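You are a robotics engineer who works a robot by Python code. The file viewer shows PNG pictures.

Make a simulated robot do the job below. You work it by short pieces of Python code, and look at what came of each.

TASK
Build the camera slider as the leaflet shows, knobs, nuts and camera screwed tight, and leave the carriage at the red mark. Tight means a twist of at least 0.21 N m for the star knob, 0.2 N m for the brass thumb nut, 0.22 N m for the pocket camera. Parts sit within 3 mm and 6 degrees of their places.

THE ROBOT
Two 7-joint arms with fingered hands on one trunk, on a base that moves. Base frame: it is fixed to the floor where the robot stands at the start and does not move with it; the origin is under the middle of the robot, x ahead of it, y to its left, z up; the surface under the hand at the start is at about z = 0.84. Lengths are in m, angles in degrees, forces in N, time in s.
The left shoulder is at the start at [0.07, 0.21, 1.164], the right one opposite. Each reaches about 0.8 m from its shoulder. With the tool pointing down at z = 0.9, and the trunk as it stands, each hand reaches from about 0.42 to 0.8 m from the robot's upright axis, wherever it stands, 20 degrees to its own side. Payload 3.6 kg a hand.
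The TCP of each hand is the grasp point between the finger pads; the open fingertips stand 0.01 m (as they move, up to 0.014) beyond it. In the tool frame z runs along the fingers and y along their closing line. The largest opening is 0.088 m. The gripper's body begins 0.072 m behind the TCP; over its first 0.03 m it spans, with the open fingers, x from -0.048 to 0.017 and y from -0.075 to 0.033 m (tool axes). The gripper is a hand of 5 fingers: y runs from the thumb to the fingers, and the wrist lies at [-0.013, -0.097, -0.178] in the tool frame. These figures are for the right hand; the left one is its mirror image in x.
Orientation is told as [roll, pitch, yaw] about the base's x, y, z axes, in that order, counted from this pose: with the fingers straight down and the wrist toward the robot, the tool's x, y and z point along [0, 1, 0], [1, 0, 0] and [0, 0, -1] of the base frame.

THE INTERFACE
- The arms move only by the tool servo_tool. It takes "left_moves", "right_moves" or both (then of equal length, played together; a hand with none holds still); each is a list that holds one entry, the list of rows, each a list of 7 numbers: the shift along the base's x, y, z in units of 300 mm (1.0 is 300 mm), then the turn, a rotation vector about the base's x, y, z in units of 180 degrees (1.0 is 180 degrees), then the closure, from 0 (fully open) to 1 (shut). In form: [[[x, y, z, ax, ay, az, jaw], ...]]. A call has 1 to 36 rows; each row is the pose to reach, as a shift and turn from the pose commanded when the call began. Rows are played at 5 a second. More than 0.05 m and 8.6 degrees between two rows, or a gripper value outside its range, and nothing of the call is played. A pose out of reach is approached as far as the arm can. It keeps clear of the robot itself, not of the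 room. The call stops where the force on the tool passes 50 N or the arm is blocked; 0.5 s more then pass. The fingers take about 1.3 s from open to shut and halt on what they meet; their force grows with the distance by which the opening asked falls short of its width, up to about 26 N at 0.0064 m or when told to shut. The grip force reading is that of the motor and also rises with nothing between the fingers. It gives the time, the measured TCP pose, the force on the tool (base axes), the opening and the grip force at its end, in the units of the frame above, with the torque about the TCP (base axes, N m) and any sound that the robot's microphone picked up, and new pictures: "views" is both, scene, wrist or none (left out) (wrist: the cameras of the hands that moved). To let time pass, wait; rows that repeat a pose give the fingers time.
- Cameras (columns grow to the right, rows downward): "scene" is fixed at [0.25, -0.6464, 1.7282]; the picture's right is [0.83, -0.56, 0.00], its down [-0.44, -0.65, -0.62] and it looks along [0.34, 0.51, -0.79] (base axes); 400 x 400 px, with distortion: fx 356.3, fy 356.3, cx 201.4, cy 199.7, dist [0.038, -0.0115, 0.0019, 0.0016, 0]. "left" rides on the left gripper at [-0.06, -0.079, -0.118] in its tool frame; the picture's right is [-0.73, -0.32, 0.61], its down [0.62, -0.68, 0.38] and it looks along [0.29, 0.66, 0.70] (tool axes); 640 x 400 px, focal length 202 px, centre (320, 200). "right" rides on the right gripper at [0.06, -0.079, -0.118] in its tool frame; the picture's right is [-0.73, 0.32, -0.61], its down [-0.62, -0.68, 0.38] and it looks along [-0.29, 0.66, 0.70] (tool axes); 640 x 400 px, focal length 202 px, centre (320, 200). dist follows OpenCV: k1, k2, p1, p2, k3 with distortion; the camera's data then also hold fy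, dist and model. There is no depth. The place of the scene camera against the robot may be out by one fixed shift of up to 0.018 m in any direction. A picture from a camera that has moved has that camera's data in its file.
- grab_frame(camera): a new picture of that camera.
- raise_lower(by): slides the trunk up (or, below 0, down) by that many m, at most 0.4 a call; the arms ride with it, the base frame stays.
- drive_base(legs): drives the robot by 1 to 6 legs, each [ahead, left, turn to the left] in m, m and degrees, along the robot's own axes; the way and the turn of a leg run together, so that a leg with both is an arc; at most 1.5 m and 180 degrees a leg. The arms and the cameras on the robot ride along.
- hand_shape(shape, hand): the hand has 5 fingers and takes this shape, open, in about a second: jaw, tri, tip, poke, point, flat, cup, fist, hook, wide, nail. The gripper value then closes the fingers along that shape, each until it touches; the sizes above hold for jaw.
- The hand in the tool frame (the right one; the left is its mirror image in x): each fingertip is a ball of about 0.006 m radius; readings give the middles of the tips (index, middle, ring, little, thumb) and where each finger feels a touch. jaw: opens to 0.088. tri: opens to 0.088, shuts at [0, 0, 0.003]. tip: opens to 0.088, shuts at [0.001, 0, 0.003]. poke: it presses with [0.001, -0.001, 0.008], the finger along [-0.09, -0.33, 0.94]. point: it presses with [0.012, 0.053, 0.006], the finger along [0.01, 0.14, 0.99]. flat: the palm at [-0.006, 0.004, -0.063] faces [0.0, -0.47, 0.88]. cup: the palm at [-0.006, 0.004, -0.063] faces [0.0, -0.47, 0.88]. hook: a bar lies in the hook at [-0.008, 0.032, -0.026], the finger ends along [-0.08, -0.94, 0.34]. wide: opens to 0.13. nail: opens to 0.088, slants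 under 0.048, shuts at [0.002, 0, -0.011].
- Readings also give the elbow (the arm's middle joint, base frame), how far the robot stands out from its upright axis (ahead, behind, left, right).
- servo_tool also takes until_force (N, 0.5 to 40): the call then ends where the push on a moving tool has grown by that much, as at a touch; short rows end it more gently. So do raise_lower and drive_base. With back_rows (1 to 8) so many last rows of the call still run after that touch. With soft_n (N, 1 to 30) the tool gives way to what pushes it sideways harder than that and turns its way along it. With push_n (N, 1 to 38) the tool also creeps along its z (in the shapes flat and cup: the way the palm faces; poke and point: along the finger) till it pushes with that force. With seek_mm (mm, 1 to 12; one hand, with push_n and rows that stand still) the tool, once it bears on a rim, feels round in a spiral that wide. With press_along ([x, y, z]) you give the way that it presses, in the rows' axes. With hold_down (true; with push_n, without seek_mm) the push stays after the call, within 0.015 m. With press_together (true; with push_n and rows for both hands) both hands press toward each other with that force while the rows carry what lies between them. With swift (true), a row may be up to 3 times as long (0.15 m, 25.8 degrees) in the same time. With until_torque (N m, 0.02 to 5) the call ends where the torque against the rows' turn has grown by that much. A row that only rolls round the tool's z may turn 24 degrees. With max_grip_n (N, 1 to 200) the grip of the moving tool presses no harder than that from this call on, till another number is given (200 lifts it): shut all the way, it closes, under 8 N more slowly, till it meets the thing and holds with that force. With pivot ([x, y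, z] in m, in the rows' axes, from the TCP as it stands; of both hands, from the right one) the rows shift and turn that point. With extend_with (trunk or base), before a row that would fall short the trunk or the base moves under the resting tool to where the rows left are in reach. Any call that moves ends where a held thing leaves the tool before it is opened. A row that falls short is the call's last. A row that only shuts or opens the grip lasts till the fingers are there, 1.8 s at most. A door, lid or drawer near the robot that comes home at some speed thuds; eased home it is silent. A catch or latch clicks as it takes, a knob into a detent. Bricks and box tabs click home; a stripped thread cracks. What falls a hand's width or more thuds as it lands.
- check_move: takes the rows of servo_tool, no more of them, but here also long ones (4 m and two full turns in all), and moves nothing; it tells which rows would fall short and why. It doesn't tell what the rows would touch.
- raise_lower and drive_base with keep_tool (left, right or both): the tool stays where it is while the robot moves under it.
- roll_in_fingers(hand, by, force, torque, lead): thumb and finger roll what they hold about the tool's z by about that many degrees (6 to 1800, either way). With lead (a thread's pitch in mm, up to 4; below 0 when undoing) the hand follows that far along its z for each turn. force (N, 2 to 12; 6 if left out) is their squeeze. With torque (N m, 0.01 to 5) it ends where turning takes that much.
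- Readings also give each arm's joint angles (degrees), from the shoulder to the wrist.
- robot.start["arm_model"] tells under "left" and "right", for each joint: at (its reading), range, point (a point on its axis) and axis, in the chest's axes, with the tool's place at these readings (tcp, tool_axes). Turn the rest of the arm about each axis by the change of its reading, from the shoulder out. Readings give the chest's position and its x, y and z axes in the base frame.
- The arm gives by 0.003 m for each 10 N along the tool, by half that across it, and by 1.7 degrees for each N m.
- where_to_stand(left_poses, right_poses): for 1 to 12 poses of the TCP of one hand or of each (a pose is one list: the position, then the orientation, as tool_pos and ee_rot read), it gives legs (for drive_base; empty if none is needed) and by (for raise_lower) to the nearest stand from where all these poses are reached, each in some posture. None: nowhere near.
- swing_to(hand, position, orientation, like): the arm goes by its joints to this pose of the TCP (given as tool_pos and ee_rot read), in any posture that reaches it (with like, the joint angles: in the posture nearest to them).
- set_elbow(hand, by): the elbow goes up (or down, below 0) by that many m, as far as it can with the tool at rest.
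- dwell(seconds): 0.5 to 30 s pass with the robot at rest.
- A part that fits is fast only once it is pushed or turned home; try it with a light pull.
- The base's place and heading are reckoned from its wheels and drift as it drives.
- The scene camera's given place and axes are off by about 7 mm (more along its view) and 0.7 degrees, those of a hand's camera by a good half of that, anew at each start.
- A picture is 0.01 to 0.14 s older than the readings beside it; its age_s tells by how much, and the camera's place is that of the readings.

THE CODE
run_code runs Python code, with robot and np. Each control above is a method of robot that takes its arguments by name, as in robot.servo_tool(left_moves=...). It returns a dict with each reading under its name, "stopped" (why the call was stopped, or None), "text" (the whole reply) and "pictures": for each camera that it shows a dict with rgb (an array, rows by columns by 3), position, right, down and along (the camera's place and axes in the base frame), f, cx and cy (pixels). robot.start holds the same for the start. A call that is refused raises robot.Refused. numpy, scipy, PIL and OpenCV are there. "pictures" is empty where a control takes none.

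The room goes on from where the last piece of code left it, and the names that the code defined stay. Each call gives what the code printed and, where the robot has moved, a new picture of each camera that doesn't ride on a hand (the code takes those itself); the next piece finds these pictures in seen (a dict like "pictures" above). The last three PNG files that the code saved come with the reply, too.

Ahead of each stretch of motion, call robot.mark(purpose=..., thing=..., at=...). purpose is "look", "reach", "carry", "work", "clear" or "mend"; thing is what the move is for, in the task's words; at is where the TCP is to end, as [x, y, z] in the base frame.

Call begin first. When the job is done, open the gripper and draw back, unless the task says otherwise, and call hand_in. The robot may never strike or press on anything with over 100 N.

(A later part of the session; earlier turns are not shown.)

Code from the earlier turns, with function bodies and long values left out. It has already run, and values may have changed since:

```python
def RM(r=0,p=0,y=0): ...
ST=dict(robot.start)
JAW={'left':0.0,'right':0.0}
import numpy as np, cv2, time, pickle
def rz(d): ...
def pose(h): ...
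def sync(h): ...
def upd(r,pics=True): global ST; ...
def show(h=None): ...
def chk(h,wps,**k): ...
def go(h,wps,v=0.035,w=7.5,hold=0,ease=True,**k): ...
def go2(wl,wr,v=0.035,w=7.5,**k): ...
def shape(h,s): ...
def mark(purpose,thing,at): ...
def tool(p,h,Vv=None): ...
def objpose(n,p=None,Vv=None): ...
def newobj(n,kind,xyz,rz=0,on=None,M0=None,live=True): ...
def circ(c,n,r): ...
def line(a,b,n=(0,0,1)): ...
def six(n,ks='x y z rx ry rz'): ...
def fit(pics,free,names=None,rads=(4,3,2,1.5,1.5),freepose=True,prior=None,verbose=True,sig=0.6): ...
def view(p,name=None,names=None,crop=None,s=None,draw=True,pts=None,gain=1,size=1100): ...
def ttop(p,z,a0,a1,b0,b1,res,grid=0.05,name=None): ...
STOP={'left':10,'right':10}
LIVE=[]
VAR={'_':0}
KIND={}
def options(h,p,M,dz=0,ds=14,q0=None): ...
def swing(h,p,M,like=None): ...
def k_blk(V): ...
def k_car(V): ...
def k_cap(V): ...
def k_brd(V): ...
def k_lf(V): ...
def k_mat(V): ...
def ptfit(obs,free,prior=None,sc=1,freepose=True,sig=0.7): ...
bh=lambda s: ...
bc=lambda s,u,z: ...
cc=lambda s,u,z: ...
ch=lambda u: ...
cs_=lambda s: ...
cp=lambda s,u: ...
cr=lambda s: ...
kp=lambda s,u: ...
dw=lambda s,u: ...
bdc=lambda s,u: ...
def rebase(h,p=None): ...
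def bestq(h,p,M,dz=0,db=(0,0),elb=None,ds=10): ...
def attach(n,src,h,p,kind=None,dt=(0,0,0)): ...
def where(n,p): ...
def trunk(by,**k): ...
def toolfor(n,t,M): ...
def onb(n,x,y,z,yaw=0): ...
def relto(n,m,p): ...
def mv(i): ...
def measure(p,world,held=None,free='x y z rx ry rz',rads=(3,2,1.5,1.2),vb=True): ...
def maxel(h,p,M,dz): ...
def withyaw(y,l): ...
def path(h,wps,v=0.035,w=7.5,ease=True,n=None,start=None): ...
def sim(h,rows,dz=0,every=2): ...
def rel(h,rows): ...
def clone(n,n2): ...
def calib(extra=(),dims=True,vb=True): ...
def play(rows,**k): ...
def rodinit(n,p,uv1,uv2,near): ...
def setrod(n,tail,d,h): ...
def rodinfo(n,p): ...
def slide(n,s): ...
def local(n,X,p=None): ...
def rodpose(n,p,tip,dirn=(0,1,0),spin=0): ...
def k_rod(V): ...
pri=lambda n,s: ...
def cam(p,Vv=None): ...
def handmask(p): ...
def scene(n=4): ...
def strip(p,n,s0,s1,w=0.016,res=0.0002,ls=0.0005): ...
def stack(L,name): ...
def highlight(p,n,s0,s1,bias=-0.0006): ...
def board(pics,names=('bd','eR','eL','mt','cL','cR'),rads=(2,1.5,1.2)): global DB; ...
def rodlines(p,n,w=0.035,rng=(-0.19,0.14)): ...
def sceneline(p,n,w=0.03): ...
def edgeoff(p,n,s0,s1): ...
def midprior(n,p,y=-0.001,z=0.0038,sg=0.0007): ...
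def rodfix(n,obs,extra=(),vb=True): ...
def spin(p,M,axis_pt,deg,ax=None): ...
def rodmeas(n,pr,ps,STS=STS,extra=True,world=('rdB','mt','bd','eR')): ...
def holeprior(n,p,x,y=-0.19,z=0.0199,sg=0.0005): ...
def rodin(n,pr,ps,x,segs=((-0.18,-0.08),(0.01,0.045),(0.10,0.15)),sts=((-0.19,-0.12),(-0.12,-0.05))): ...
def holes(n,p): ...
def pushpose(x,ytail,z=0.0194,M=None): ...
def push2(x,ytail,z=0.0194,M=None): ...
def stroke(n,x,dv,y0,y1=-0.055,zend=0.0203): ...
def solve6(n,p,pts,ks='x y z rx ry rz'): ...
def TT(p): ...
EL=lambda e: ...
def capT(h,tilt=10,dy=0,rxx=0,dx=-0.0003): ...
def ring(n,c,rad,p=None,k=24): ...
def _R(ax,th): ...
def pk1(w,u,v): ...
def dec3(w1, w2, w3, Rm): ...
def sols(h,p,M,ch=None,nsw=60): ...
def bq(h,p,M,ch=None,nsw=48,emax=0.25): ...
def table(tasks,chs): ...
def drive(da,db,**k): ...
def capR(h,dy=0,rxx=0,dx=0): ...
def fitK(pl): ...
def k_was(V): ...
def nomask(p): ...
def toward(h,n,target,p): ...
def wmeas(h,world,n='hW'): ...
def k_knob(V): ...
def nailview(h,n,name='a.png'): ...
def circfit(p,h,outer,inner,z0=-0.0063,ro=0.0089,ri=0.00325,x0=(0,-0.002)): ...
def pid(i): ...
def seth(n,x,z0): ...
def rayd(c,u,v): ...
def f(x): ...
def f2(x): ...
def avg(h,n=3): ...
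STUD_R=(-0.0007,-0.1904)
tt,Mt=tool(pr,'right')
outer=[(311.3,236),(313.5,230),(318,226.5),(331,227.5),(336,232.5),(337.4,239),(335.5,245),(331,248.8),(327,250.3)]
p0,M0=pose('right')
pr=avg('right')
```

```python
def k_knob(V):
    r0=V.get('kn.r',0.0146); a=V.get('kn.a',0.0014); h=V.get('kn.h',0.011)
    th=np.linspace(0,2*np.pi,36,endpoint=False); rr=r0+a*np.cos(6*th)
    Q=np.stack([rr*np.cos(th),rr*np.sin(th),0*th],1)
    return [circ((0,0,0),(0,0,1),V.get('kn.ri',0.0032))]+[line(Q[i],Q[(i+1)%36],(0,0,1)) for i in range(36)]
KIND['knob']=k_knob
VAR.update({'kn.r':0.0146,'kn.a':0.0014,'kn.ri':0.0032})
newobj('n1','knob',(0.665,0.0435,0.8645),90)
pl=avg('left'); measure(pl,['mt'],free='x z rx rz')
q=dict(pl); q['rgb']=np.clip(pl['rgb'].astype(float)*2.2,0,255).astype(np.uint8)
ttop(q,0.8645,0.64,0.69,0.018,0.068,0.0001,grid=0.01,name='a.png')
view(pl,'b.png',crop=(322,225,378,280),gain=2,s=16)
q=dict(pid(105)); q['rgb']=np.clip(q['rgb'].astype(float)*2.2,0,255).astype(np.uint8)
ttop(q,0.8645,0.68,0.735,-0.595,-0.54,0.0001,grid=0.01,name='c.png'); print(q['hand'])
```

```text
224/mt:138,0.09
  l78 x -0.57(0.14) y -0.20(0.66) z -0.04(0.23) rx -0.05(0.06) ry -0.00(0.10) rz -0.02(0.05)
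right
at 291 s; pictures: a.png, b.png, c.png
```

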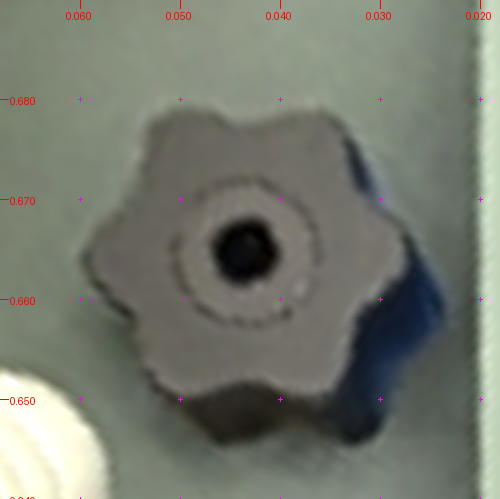

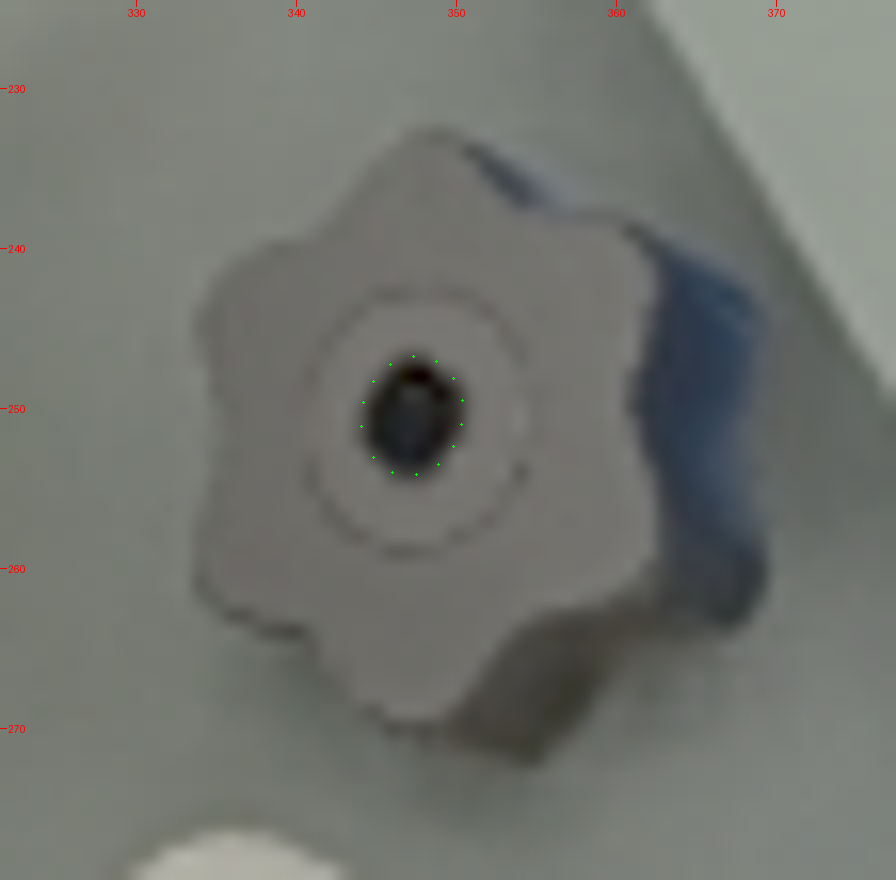

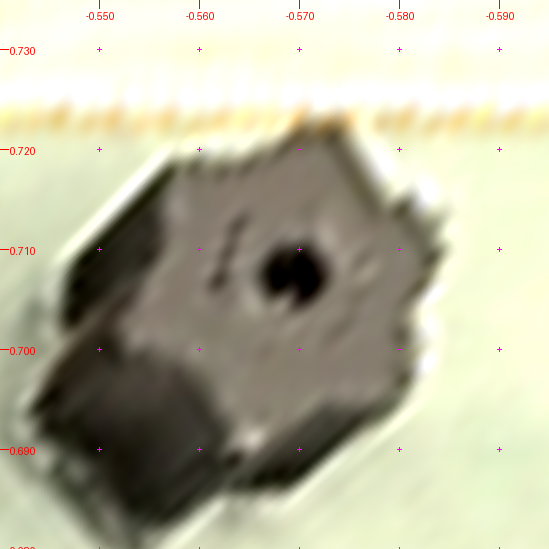

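```python
def k_knob(V):
    th=np.radians(np.arange(12)*30); rr=np.where(np.arange(12)%2==0,V.get('kn.r1',0.0165),V.get('kn.r2',0.0128))
    Q=np.stack([rr*np.cos(th),rr*np.sin(th),0*th],1)
    return [circ((0,0,0),(0,0,1),V.get('kn.ri',0.0032))]+[line(Q[i],Q[(i+1)%12],(0,0,1)) for i in range(12)]
KIND['knob']=k_knob; VAR.update({'kn.r1':0.0165,'kn.r2':0.0128}); VAR['n1.rz']=92
pl['objs']=list(LIVE)
fit([pl],six('n1','x y rz')+['kn.r1','kn.r2','kn.ri'],names=['n1'],rads=(2,1.5,1.2),freepose=False)
view(pl,'b.png',crop=(322,225,378,280),gain=2,s=16)
newobj('n2','knob',(0.7075,-0.5695,0.8645),-13)
mark('reach','star knob',(0.665,0.0435,0.862))
r=shape('left','tip'); print(ST['left_fingertips'])
rebase('left',pl); rebase('right',pr)
n1=objpose('n1')[0]; MN=RM(0,0,VAR['n1.rz']-90)
tN=n1+[0,0,-0.0025]
p0,M0=pose('right'); MN2=RM(0,0,17)
wl=[(tN+[0,0,0.025],MN,0.45),(tN+[0,0,0.002],MN,0.52)]
wr=[(p0+[0,0,0.03],M0,0.6),((0.58,-0.44,0.94),RM(0,0,25),0.4),((0.7075,-0.5695,0.905),MN2,0.2)]
r=go2(wl,wr,views='wrist')
pl=avg('left'); measure(pl,['mt'],free='x z rx rz'); fit([pl],six('n1','x y rz'),names=['n1'],rads=(2,1.5,1.2),freepose=False)
nailview('left','n1','a.png'); print(r['left_fingertips'])
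```

```text
224/n1:54,0.16
  n1 x 664.77(0.16) y 43.44(0.15) rz 90.46(0.96)
  kn r1 17.72(0.57) r2 12.83(0.36) ri 3.19(0.17)
[[0.0002, 0.0493, 0.0012], [0.0065, -0.0031, -0.0402], [0.0212, -0.0043, -0.0469], [0.0311, -0.0065, -0.0522], [0.0005, -0.05, 0.001]]
rebase left [-0.3 -0.4 -0.2] [ 0.04  0.25 -0.28]
rebase right [ 0.1 -2.1 -3. ] [ 0.01 -0.06 -0.31]
left t 296.2 rd [0.665  0.047  0.8633] [0.1 0.2 0.4] cmd [0.6648 0.0434 0.864 ] [0.  0.  0.5] F [-0.3 -0.6 -0.2] T [ 0.01 -0.02 -0.03] w 0.0408 ff 0.1 q [51, 50, -77, 69, 50, -32, 35] elb [0.31 0.12 1.17]
right t 296.2 rd [ 0.7092 -0.568   0.9081] [ 0.2  0.  17.5] cmd [ 0.7075 -0.5695  0.905 ] [ 0.  0. 17.] F [ 0.   0.  -0.5] T [ 0.02 -0.   -0.02] w 0.0703 ff 0.0 q [82, 39, -122, 67, 79, -18, 28] elb [ 0.39 -0.7   1.26]
229/mt:117,0.08
  l79 x -1.05(0.08) y -0.28(0.69) z -0.23(0.18) rx -0.09(0.05) ry -0.01(0.10) rz 0.03(0.05)
229/n1:39,0.12
  n1 x 664.62(0.14) y 43.68(0.15) rz 90.76(1.04)
tool [0.6652 0.0455 0.8632] obj in tool [-1.8 -0.6 -1.3] tips [[-0.3, 26.9, 4.3], [-0.1, -27.2, 1.8]] touch []
[[-0.0003, 0.0269, 0.0043], [0.0065, -0.0031, -0.0402], [0.0206, -0.0058, -0.0464], [0.0311, -0.0065, -0.0522], [-0.0001, -0.0272, 0.0018]]
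at 296 s; pictures: scene, b.png, a.png
```

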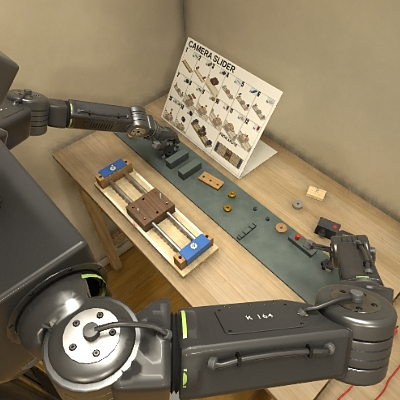

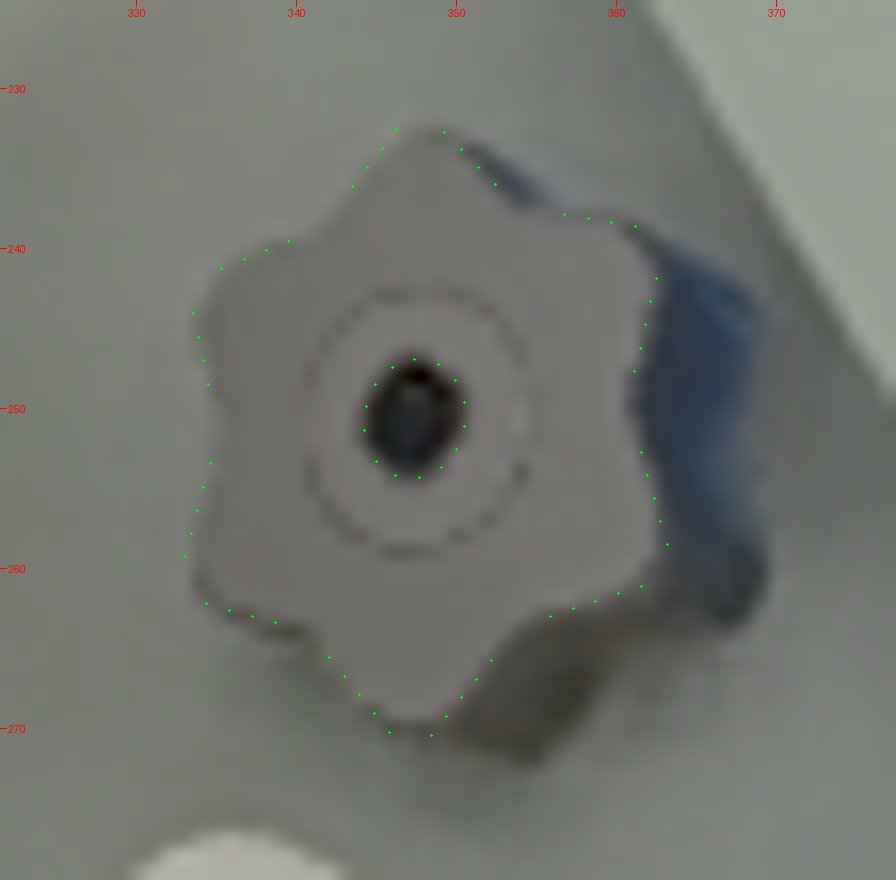

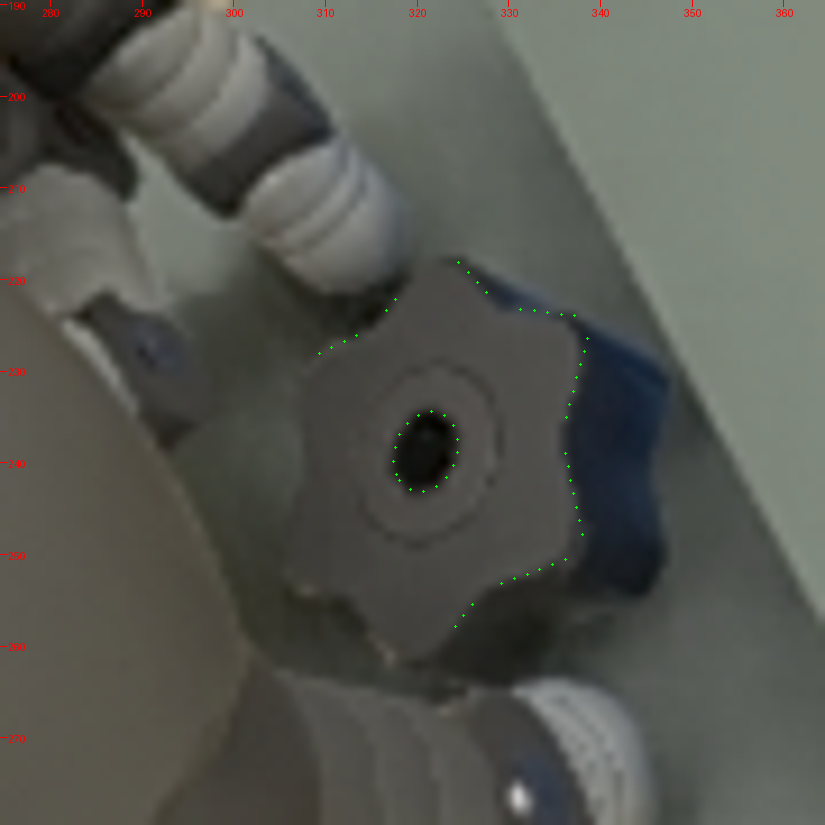

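```python
p0,M0=pose('left')
tg=p0+M0@np.array([-0.0017,-0.0003,0.0015])
r=play({'left':[(tg,M0,0.56),(tg,M0,0.62),(tg,M0,1.0)]},max_grip_n=8,views='wrist')
pl=avg('left'); measure(pl,['mt'],free='x z rx rz'); fit([pl],six('n1','x y rz'),names=['n1'],rads=(2,1.5,1.2),freepose=False)
nailview('left','n1','a.png')
attach('hN','n1','left',pl)
mark('carry','star knob',onb('bd',0,0.19,0.08)[0])
p0,M0=pose('left')
r=go('left',[(p0+[0,0.001,0.03],M0,1)],v=0.015,views='wrist')
pl=avg('left'); fit([pl],six('hN','x y rx ry rz'),names=['hN'],rads=(2,1.5,1.2),freepose=False)
nailview('left','hN','b.png');
```

```text
left t 297.7 rd [0.6639 0.0454 0.8622] [0.1 0.2 0.4] cmd [0.6645 0.0417 0.8625] [0.  0.  0.5] F [ 0.3  0.4 -0.5] T [-0.01 -0.05  0.  ] w 0.03 ff 4.2 q [50, 50, -77, 69, 50, -32, 36] elb [0.31 0.12 1.17]
  > left_mean force: [-0.04, -0.17, -0.09] | left_touch: [[0.0003, 0.015, 0.0028], -, -, -, [0.0009, -0.0159, 0.0028]] | right_mean force: [0.21, -0.14, 0.28]
233/mt:117,0.06
  l80 x -0.31(0.08) y -0.12(0.69) z -0.22(0.18) rx -0.05(0.05) ry 0.00(0.10) rz 0.02(0.05)
233/n1:28,0.14
  n1 x 664.83(0.19) y 44.45(0.16) rz 89.78(1.39)
tool [0.665  0.0435 0.862 ] obj in tool [ 1.  -0.2 -2.5] tips [[0.3, 19.3, 3.0], [0.7, -19.8, 2.0]] touch [[0.3, 15.0, 2.8], [0.9, -15.9, 2.8]]
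left t 299.0 rd [0.6639 0.0459 0.8926] [0.2 0.2 0.3] cmd [0.6645 0.0427 0.8925] [0.  0.  0.5] F [ 0.8 -1.  -0.2] T [ 0.03 -0.03 -0.03] w 0.0296 ff 4.4 q [52, 54, -76, 75, 50, -36, 36] elb [0.3  0.13 1.19]
  > left_touch: [[0.0016, 0.0156, 0.0036], -, -, -, [0.001, -0.016, 0.0017]]
237/hN:28,0.12
  hN x 0.92(0.21) y -0.49(0.23) rx -1.16(3.82) ry -2.64(3.23) rz 1.66(1.82)
tool [0.665  0.0452 0.8931] obj in tool [ 0.9 -0.5 -2.5] tips [[0.3, 19.3, 3.0], [0.7, -19.8, 2.0]] touch [[1.6, 15.6, 3.6], [1.0, -16.0, 1.7]]
at 299 s; pictures: scene, a.png, b.png
```

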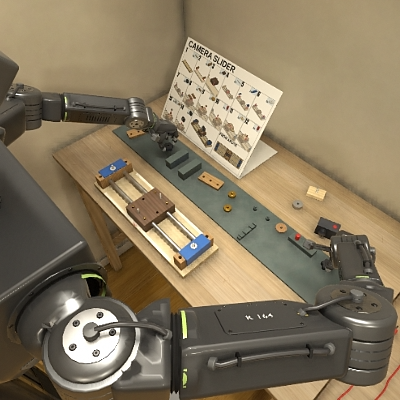

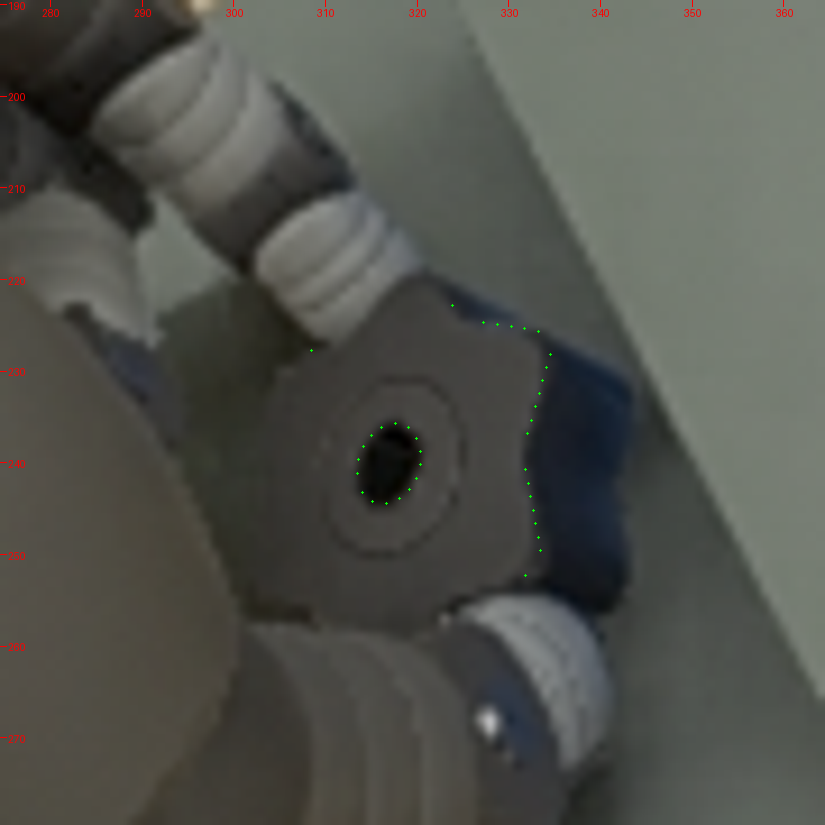

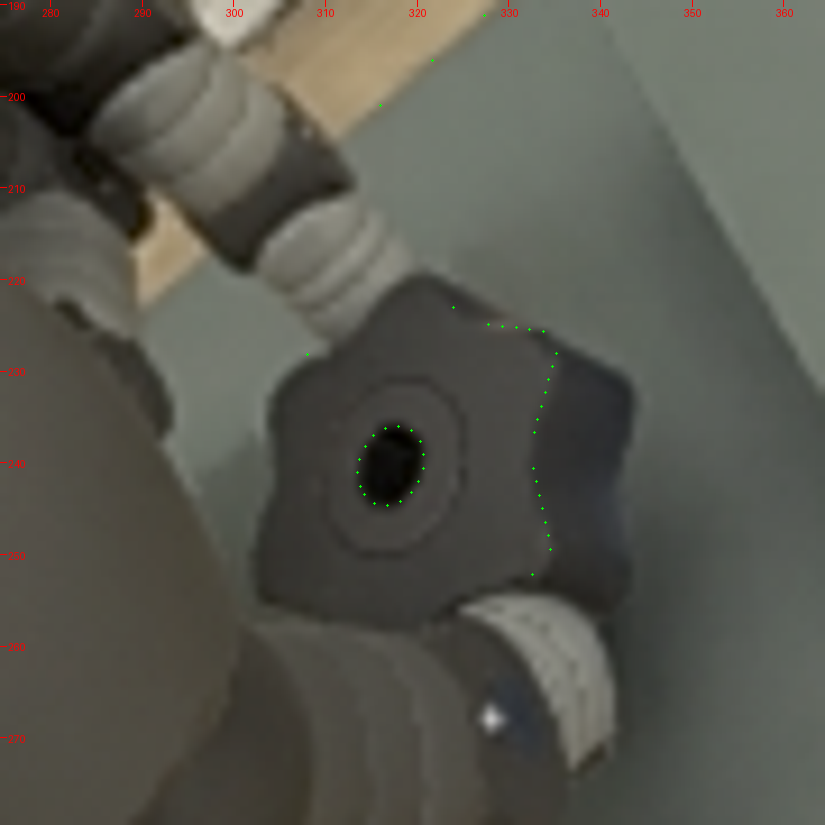

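```python
for k in ('rx','ry'): VAR['hN.'+k]=0
fit([pl],six('hN','x y rz'),names=['hN'],rads=(1.5,1.2),freepose=False)
measure(pl,['mt'],free='x z rx rz'); rebase('left',pl)
offN=np.array([VAR['hN.x'],VAR['hN.y'],VAR['hN.z']])
STUD_L=(0.0005,0.1900)
ML=RM(0,0,25)
tS=onb('bd',*STUD_L,0.0575+0.018+0.006)[0]-ML@offN
wl=[((0.64,0.05,0.925),RM(0,0,4),1),((0.53,0.068,0.957),RM(0,0,18),1),(tS+[0.008,0,0.008],ML,1),(tS,ML,1)]
print(chk('left',wl)); print(bq('left',tS,ML))
mark('carry','star knob',tS)
r=go('left',wl,views='wrist')
pl=avg('left'); measure(pl,['bd','eL','kL','mt','cc'])
fit([pl],six('hN','x y rz'),names=['hN'],rads=(1.5,1.2),freepose=False); relto('hN','bd',pl)
view(pl,'a.png'); nailview('left','hN','b.png');
```

```text
237/hN:28,0.18
  hN x 0.92(0.20) y -0.55(0.20) rz 1.45(1.72)
237/mt:132,0.07
  l81 x -0.24(0.12) y -0.38(0.67) z -0.07(0.22) rx -0.10(0.06) ry -0.01(0.10) rz 0.04(0.05)
rebase left [0.3 2.1 0.6] [ 0.04  0.21 -0.27]
every row is in reach
left fingertips at the last pose, as now bent (base frame): [[0.466, 0.15, 0.937], [0.445, 0.144, 0.987], [0.434, 0.154, 0.994], [0.428, 0.161, 0.998], [0.434, 0.128, 0.938]]
(20, [-11, 78, -22, 124, 21, -59, 82], [0.15, 0.2, 1.23])
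left t 301.1 rd [0.4636 0.0739 0.9395] [-0.2  0.  25.4] cmd [0.4665 0.0728 0.9404] [ 0.  0. 25.] F [-0.  -0.8 -0.6] T [-0.02 -0.01  0.02] w 0.0275 ff 7.8 q [33, 86, -72, 124, 19, -56, 94] elb [0.17 0.2  1.27]
  > left_touch: [[0.0013, 0.0151, 0.0035], -, -, -, [0.0012, -0.0148, 0.0016]]
241/bd:104,0.26 241/cc:183,0.18 241/eL:209,0.26 241/kL:105,0.45 241/mt:108,0.34
  l82 x -0.47(0.08) y -0.36(0.09) z 0.47(0.11) rx -0.06(0.06) ry -0.10(0.05) rz 0.08(0.03)
241/hN:25,0.18
  hN x 1.93(0.21) y -0.60(0.21) rz 3.15(2.02)
hN in bd [ -1.57 191.    81.03] [ -0.39   0.28 117.85]
tool [0.4649 0.0729 0.9399] obj in tool [ 1.9 -0.6 -2.5] tips [[-0.3, 18.1, 2.9], [0.7, -19.8, 2.0]] touch [[1.3, 15.1, 3.5], [1.2, -14.8, 1.6]]
at 301 s; pictures: scene, a.png, b.png
```

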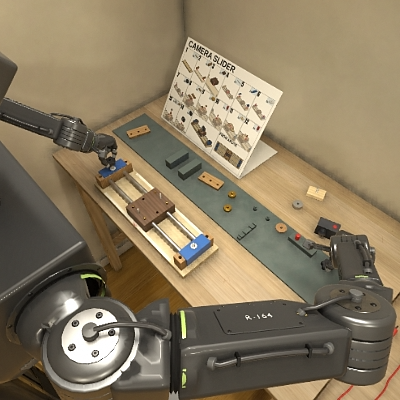

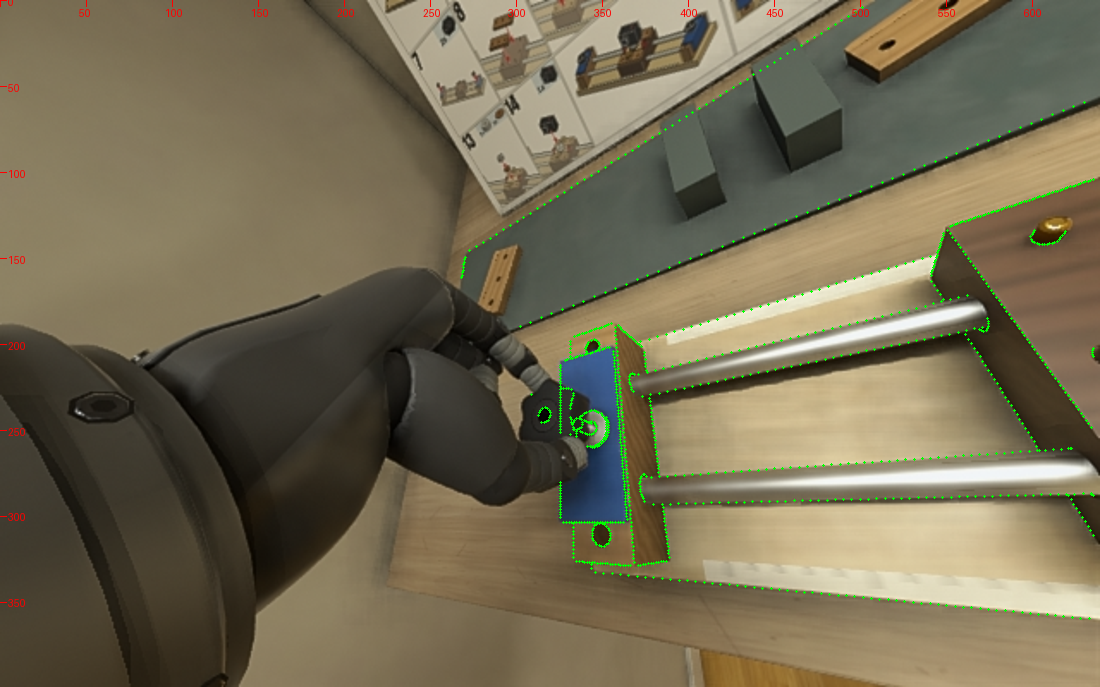

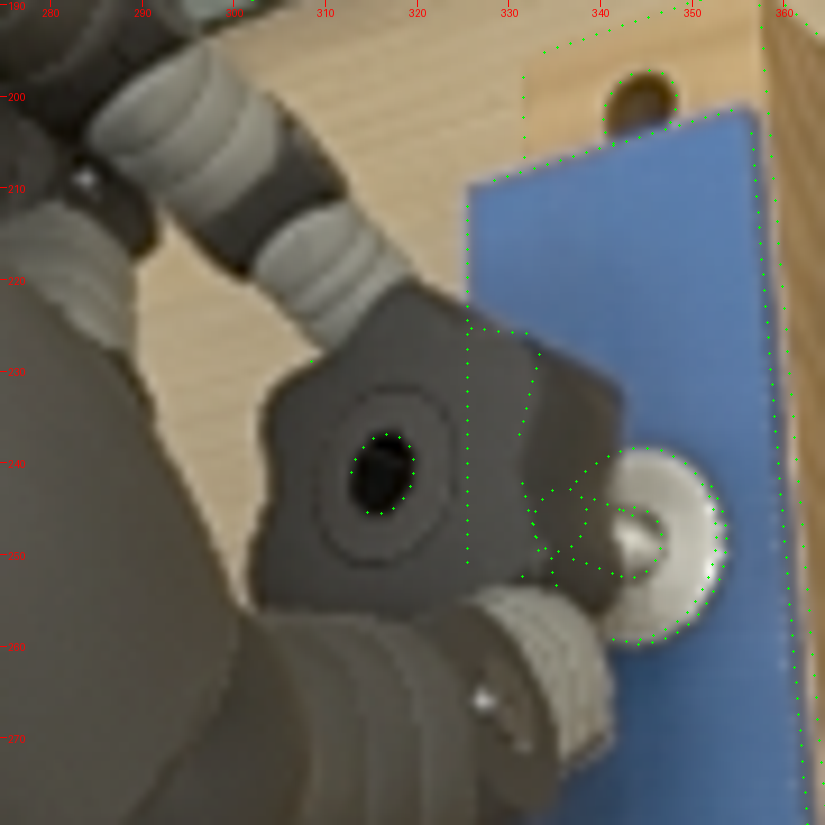

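```python
d=toward('left','hN',onb('bd',*STUD_L,0.0775)[0],pl); print(d)
p0,M0=pose('left')
r=go('left',[(p0+d,M0,1)],v=0.003,until_force=2.5,max_grip_n=4,views='wrist')
def nmeas(h,world,n='hN',name='b.png',ks='x y rz'):
    p=avg(h); measure(p,world,vb=False)
    fit([p],six(n,ks),names=[n],rads=(2,1.5,1.2),freepose=False); relto(n,'bd',p)
    nailview(h,n,name); return p
WL=['bd','eL','kL','mt','cc']; WR=['bd','eR','kR','mt','cc']
pl=nmeas('left',WL)
```

```text
[ 0.00207103 -0.0009978  -0.00353403]
left t 302.1 rd [0.4671 0.0731 0.9362] [-0.2 -0.  25.2] cmd [0.4685 0.0718 0.9369] [ 0.  0. 25.] F [-1.   0.5 -0.5] T [-0.01  0.01  0.01] w 0.0245 ff 4.2 q [33, 85, -72, 124, 19, -56, 94] elb [0.17 0.2  1.26]
  > left_touch: [[0.0006, 0.0145, 0.0023], -, -, -, [0.0019, -0.0157, 0.0034]]
245/hN:26,0.21
  hN x 1.54(0.21) y -0.88(0.21) rz 0.59(1.89)
hN in bd [  0.41 188.94  77.22] [ -0.36   0.23 115.19]
tool [0.4669 0.0714 0.9361] obj in tool [ 1.5 -0.9 -2.5] tips [[0.7, 19.0, 2.9], [0.7, -19.8, 2.2]] touch [[0.6, 14.5, 2.3], [1.9, -15.7, 3.4]]
at 302 s; pictures: scene, b.png
```

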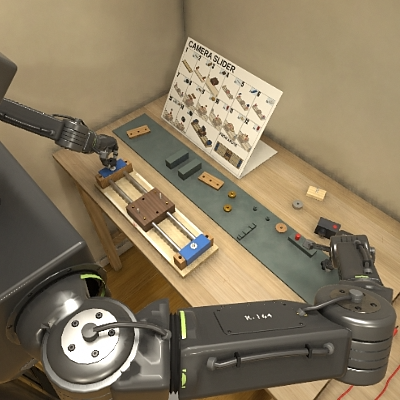

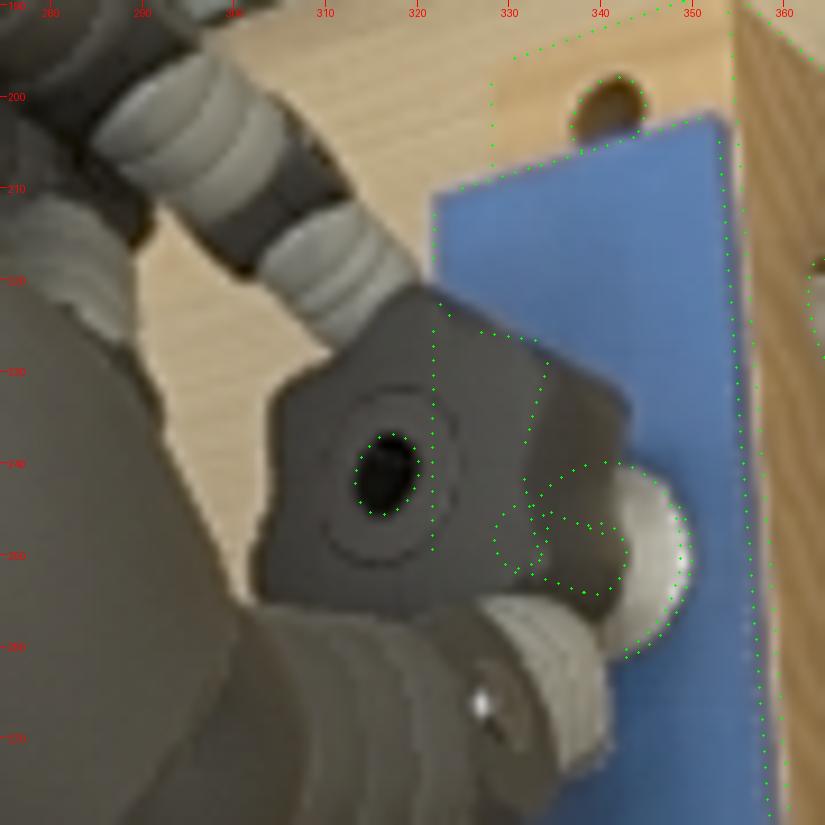

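```python
p0,M0=pose('left')
r=go('left',[(p0+[0.0001,0.0011,-0.0006],M0,1),(p0+[0.0001,0.0011,-0.008],M0,1)],v=0.0015,until_force=2,views='wrist',ease=False)
print(r['stopped'])
pl=nmeas('left',WL)
```

```text
left t 303.6 rd [0.4683 0.0733 0.9344] [-0.2  0.1 25.2] cmd [0.4683 0.0733 0.9344] [-0.2  0.1 25.2] F [-0.6 -0.8  0.4] T [-0.01 -0.02 -0.01] w 0.0251 ff 4.0 q [33, 84, -72, 123, 19, -56, 94] elb [0.17 0.2  1.26]
STOPPED: stopped in row 5 (left hand): the force on the tool changed by as much as was asked; the commanded pose now lies on the row's line, as far along as the tool got
  > left_touch: [[0.0006, 0.0143, 0.0024], -, -, -, [0.0025, -0.0151, 0.0027]] | stopped in row 5 (left hand): the force on the tool changed by as much as was asked; the commanded pose now lies on the row's line, as far along as the tool got
stopped in row 5 (left hand): the force on the tool changed by as much as was asked; the commanded pose now lies on the row's line, as far along as the tool got
249/hN:23,0.20
  hN x 2.31(0.25) y -0.34(0.21) rz 0.94(1.87)
hN in bd [  2.06 190.45  75.3 ] [ -0.3    0.22 115.55]
tool [0.4684 0.0719 0.9342] obj in tool [ 2.3 -0.3 -2.5] tips [[-0.4, 17.9, 2.6], [0.1, -20.3, 2.9]] touch [[0.6, 14.3, 2.4], [2.5, -15.1, 2.7]]
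at 304 s; pictures: scene, b.png
```

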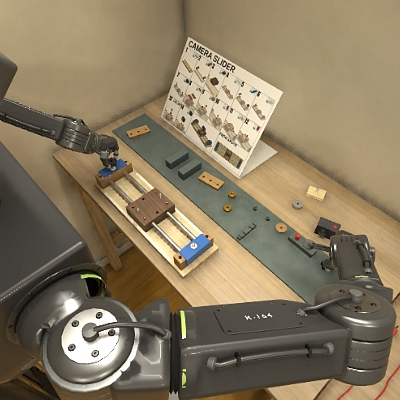

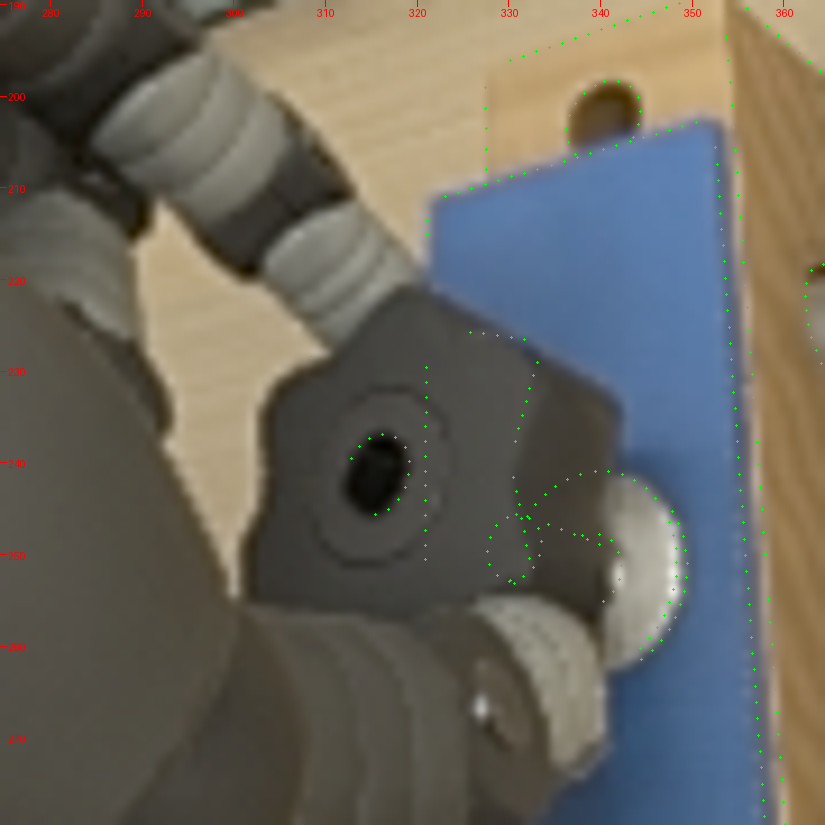

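```python
mark('work','star knob',pose('left')[0])
p0,M0=pose('left')
r=play({'left':[(p0+np.array([-0.0016,-0.0002,0])*s,M0,1) for s in (0.33,0.66,1,1,1)]},push_n=2,views='wrist'); sync('left')
pl=nmeas('left',WL)
```

```text
left t 305.0 rd [0.4662 0.0721 0.9313] [-0.2  0.1 25.2] cmd [0.4662 0.0721 0.9313] [-0.2  0.1 25.2] F [ 0.2  0.2 -0.1] T [0.03 0.02 0.04] w 0.0252 ff 3.8 q [32, 84, -72, 123, 18, -56, 94] elb [0.17 0.2  1.26]
  > left_mean force: [0.11, -0.28, -0.33] | left_touch: [[0.0006, 0.0149, 0.003], -, -, -, [0.0017, -0.0148, 0.0027]] | right_mean force: [0.03, 0.0, -0.37]
253/hN:20,0.20
  hN x 1.58(0.25) y -0.68(0.23) rz 0.59(2.10)
hN in bd [  0.53 188.59  72.43] [ -0.34   0.21 115.2 ]
tool [0.4669 0.0709 0.9313] obj in tool [ 1.6 -0.7 -2.5] tips [[-0.4, 17.9, 2.6], [-1.2, -19.7, 3.1]] touch [[0.6, 14.9, 3.0], [1.7, -14.8, 2.7]]
at 305 s; pictures: scene, b.png
```

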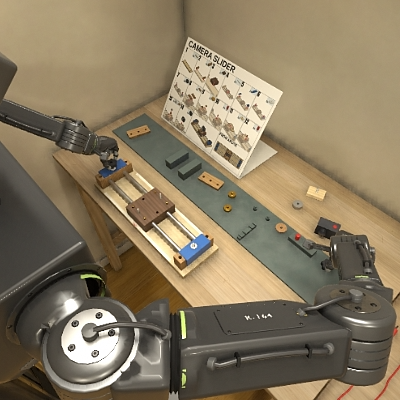

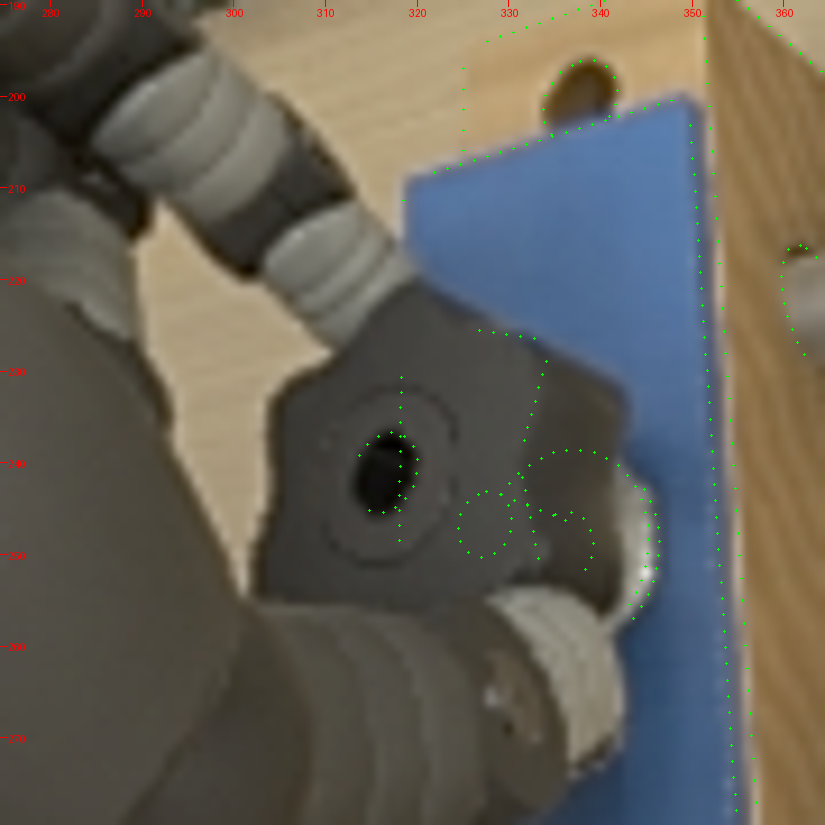

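```python
p0,M0=pose('left')
r=play({'left':[(p0+[0,0.0007,0],M0,1)]*5},push_n=2.5,views='wrist'); sync('left')
pl=nmeas('left',WL,name='a.png')
def turnrows(h,axis_off,deg,step=8,j=1,dxy=(0,0)):
    p0,M0=pose(h); c0=p0+M0@axis_off; n=int(np.ceil(abs(deg)/step)); rows=[]
    for i in range(1,n+1):
        Mi=rz(-deg*i/n)@M0; rows.append((c0+np.r_[dxy,0]*min(1,i/2)-Mi@axis_off,Mi,j))
    return rows
```

```text
left t 306.3 rd [0.467  0.0726 0.9285] [-0.2  0.1 25.2] cmd [0.467  0.0726 0.9285] [-0.2  0.1 25.2] F [-0.6 -0.9 -0.2] T [ 0.01 -0.02  0.04] w 0.0248 ff 3.8 q [32, 84, -72, 123, 18, -55, 94] elb [0.18 0.2  1.26]
  > left_mean force: [0.25, -0.01, -0.05] | left_touch: [[0.0013, 0.0148, 0.0039], -, -, -, [0.0022, -0.0163, 0.0023]] | right_mean force: [0.06, 0.18, 0.04]
257/hN:25,0.31
  hN x 2.15(0.23) y -0.79(0.22) rz -0.12(1.88)
hN in bd [ -0.15 189.33  68.85] [ -0.31   0.24 114.49]
tool [0.4666 0.0712 0.9278] obj in tool [ 2.2 -0.8 -2.5] tips [[-0.4, 17.9, 2.6], [0.6, -19.4, 3.2]] touch [[1.3, 14.8, 3.9], [2.2, -16.3, 2.3]]
at 306 s; pictures: scene, a.png
```

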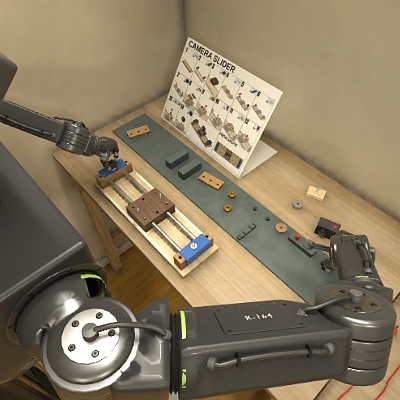

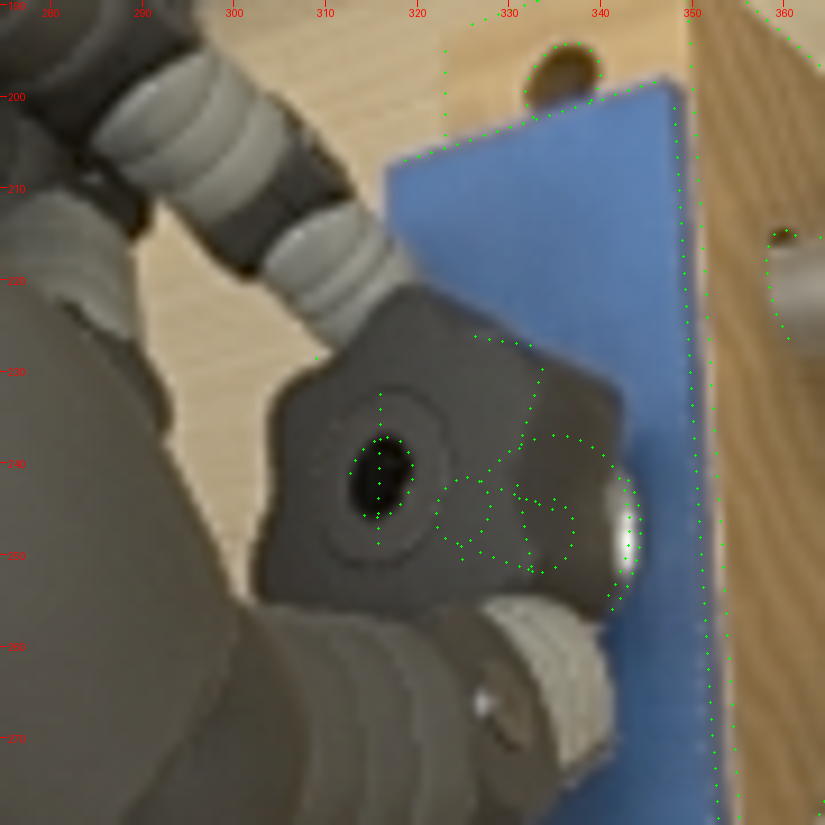

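```python
p0,M0=pose('left')
r=play({'left':[(p0+[0.0002,0.0002,0],M0,1)]*8},push_n=2.5,views='wrist'); sync('left')
pl=nmeas('left',WL,name='a.png')
```

```text
left t 308.0 rd [0.4656 0.0716 0.9258] [-0.2 -0.  25.2] cmd [0.4656 0.0716 0.9258] [-0.2 -0.  25.2] F [ 1.4 -1.5  1.9] T [-0.01  0.01  0.01] w 0.0247 ff 4.1 q [32, 84, -72, 122, 17, -55, 95] elb [0.18 0.2  1.26]
  > left_mean force: [1.19, -1.61, 1.54] | left_touch: [[0.0007, 0.0137, 0.0034], -, -, -, [0.0008, -0.0165, 0.0029]] | right_mean force: [0.08, -0.02, 0.21]
261/hN:25,0.18
  hN x 1.90(0.23) y -0.63(0.22) rz 1.72(1.93)
hN in bd [  0.45 189.07  66.57] [ -0.37   0.18 116.3 ]
tool [0.4669 0.0711 0.9255] obj in tool [ 1.9 -0.6 -2.5] tips [[-0.4, 17.9, 2.6], [0.6, -19.4, 3.2]] touch [[0.7, 13.7, 3.4], [0.8, -16.5, 2.9]]
at 308 s; pictures: scene, a.png
```

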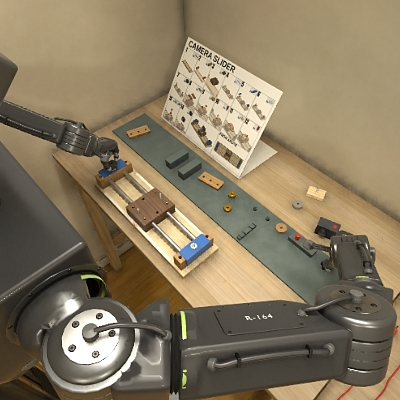

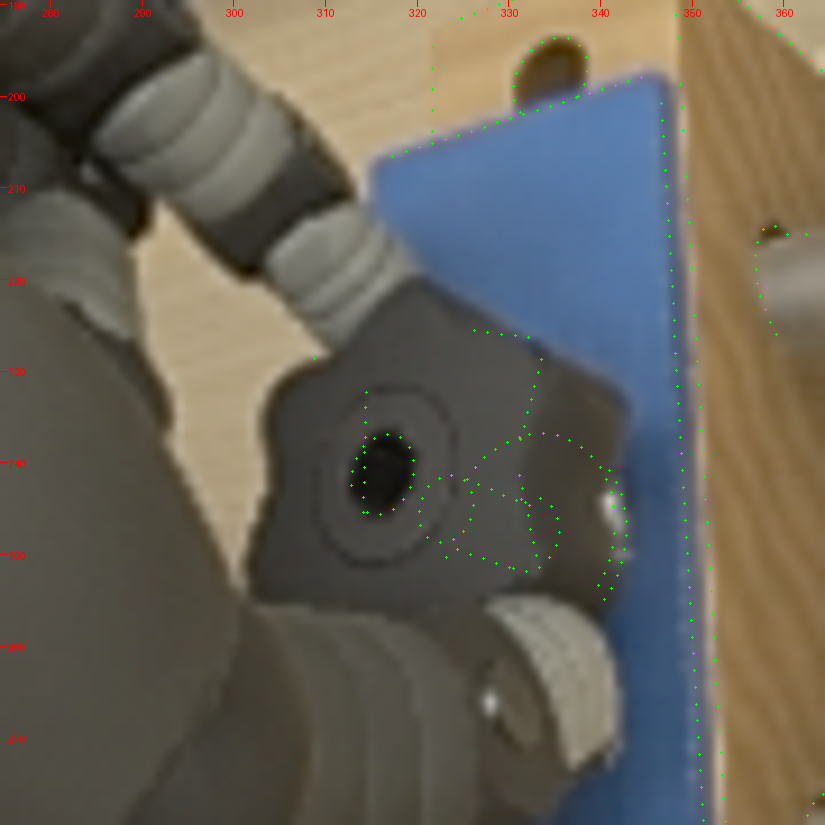

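```python
def roll(h,**k):
    r=robot.roll_in_fingers(hand=h,**k); upd(r); STOP[h]+=1; sync(h); show(h)
    JAW[h]=1-r[h+'_grip_width']/0.088
    tx=r['text']; print([l for l in tx.split('\n') if not l.startswith(('left_','right_','robot x','chest','stands','trunk','left joints','right joints'))])
    return r
r=roll('left',by=720,force=5,torque=0.12,lead=1.5)
newobj('nL','knob',(0.0005,0.19,0.064),116,on='bd'); LIVE.remove('hN')
pl=avg('left'); measure(pl,WL)
view(pl,'a.png',crop=(275,190,365,280),gain=1.6);
print(r['left_fingertips'])
```

```text
left t 351.8 rd [0.4651 0.0731 0.9223] [-0.2 -0.  25.2] cmd [0.4651 0.0731 0.9223] [-0.2 -0.  25.2] F [ 0.1 -0.   0.6] T [0.   0.   0.01] w 0.0338 ff 0.1 q [32, 83, -72, 122, 17, -55, 95] elb [0.18 0.2  1.26]
  > fingers rolled: 718.0 | strokes: 22
['t: 351.8', 'fingers rolled: 718.0', 'strokes: 22']
264/bd:106,0.50 264/cc:181,0.24 264/eL:221,0.22 264/kL:81,0.50 264/mt:106,0.28
  l88 x -0.18(0.07) y -0.07(0.08) z -0.18(0.10) rx -0.01(0.06) ry -0.07(0.04) rz 0.06(0.03)
[[-0.0002, 0.0231, 0.0028], [0.0067, -0.0031, -0.0415], [0.0212, -0.0036, -0.0478], [0.0306, -0.007, -0.0537], [0.0, -0.0251, 0.0029]]
at 352 s; pictures: scene, a.png
```

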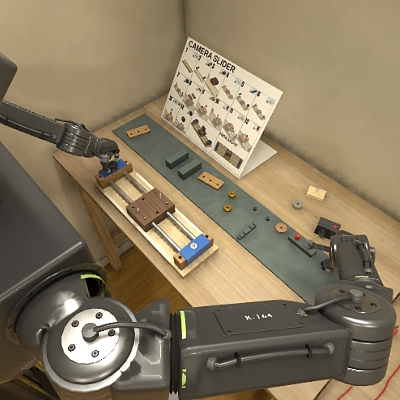

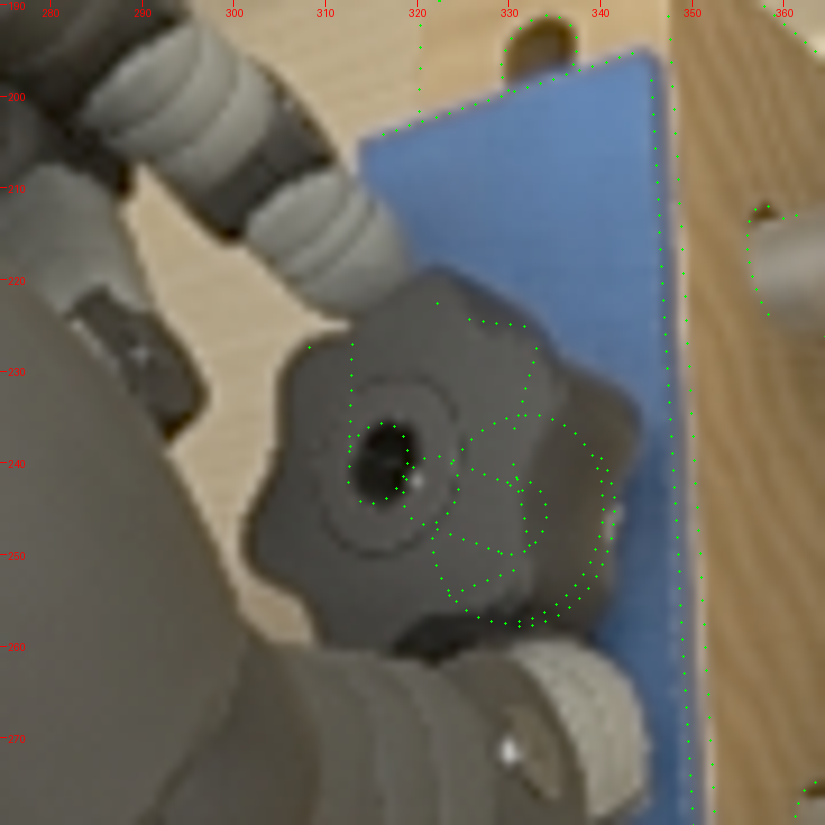

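```python
pk=pid(261)
for p,rz0 in ((pk,116),(pl,108)):
    VAR['nL.x'],VAR['nL.y'],VAR['nL.z'],VAR['nL.rz']=0.0005,0.19,(0.0675 if p is pk else 0.063),rz0
    p['objs']=[n for n in LIVE if n!='wL']
    fit([p],six('nL','x z rz'),names=['nL'],rads=(2,1.5,1.2),freepose=False)
view(pl,'a.png',crop=(295,210,355,270),gain=1.8,s=16);
```

```text
261/nL:23,0.17
  nL x 0.92(0.27) z 65.48(0.28) rz 116.98(1.95)
264/nL:32,0.36
  nL x 0.93(0.22) z 62.49(0.33) rz 105.46(1.57)
at 352 s; pictures: a.png
```

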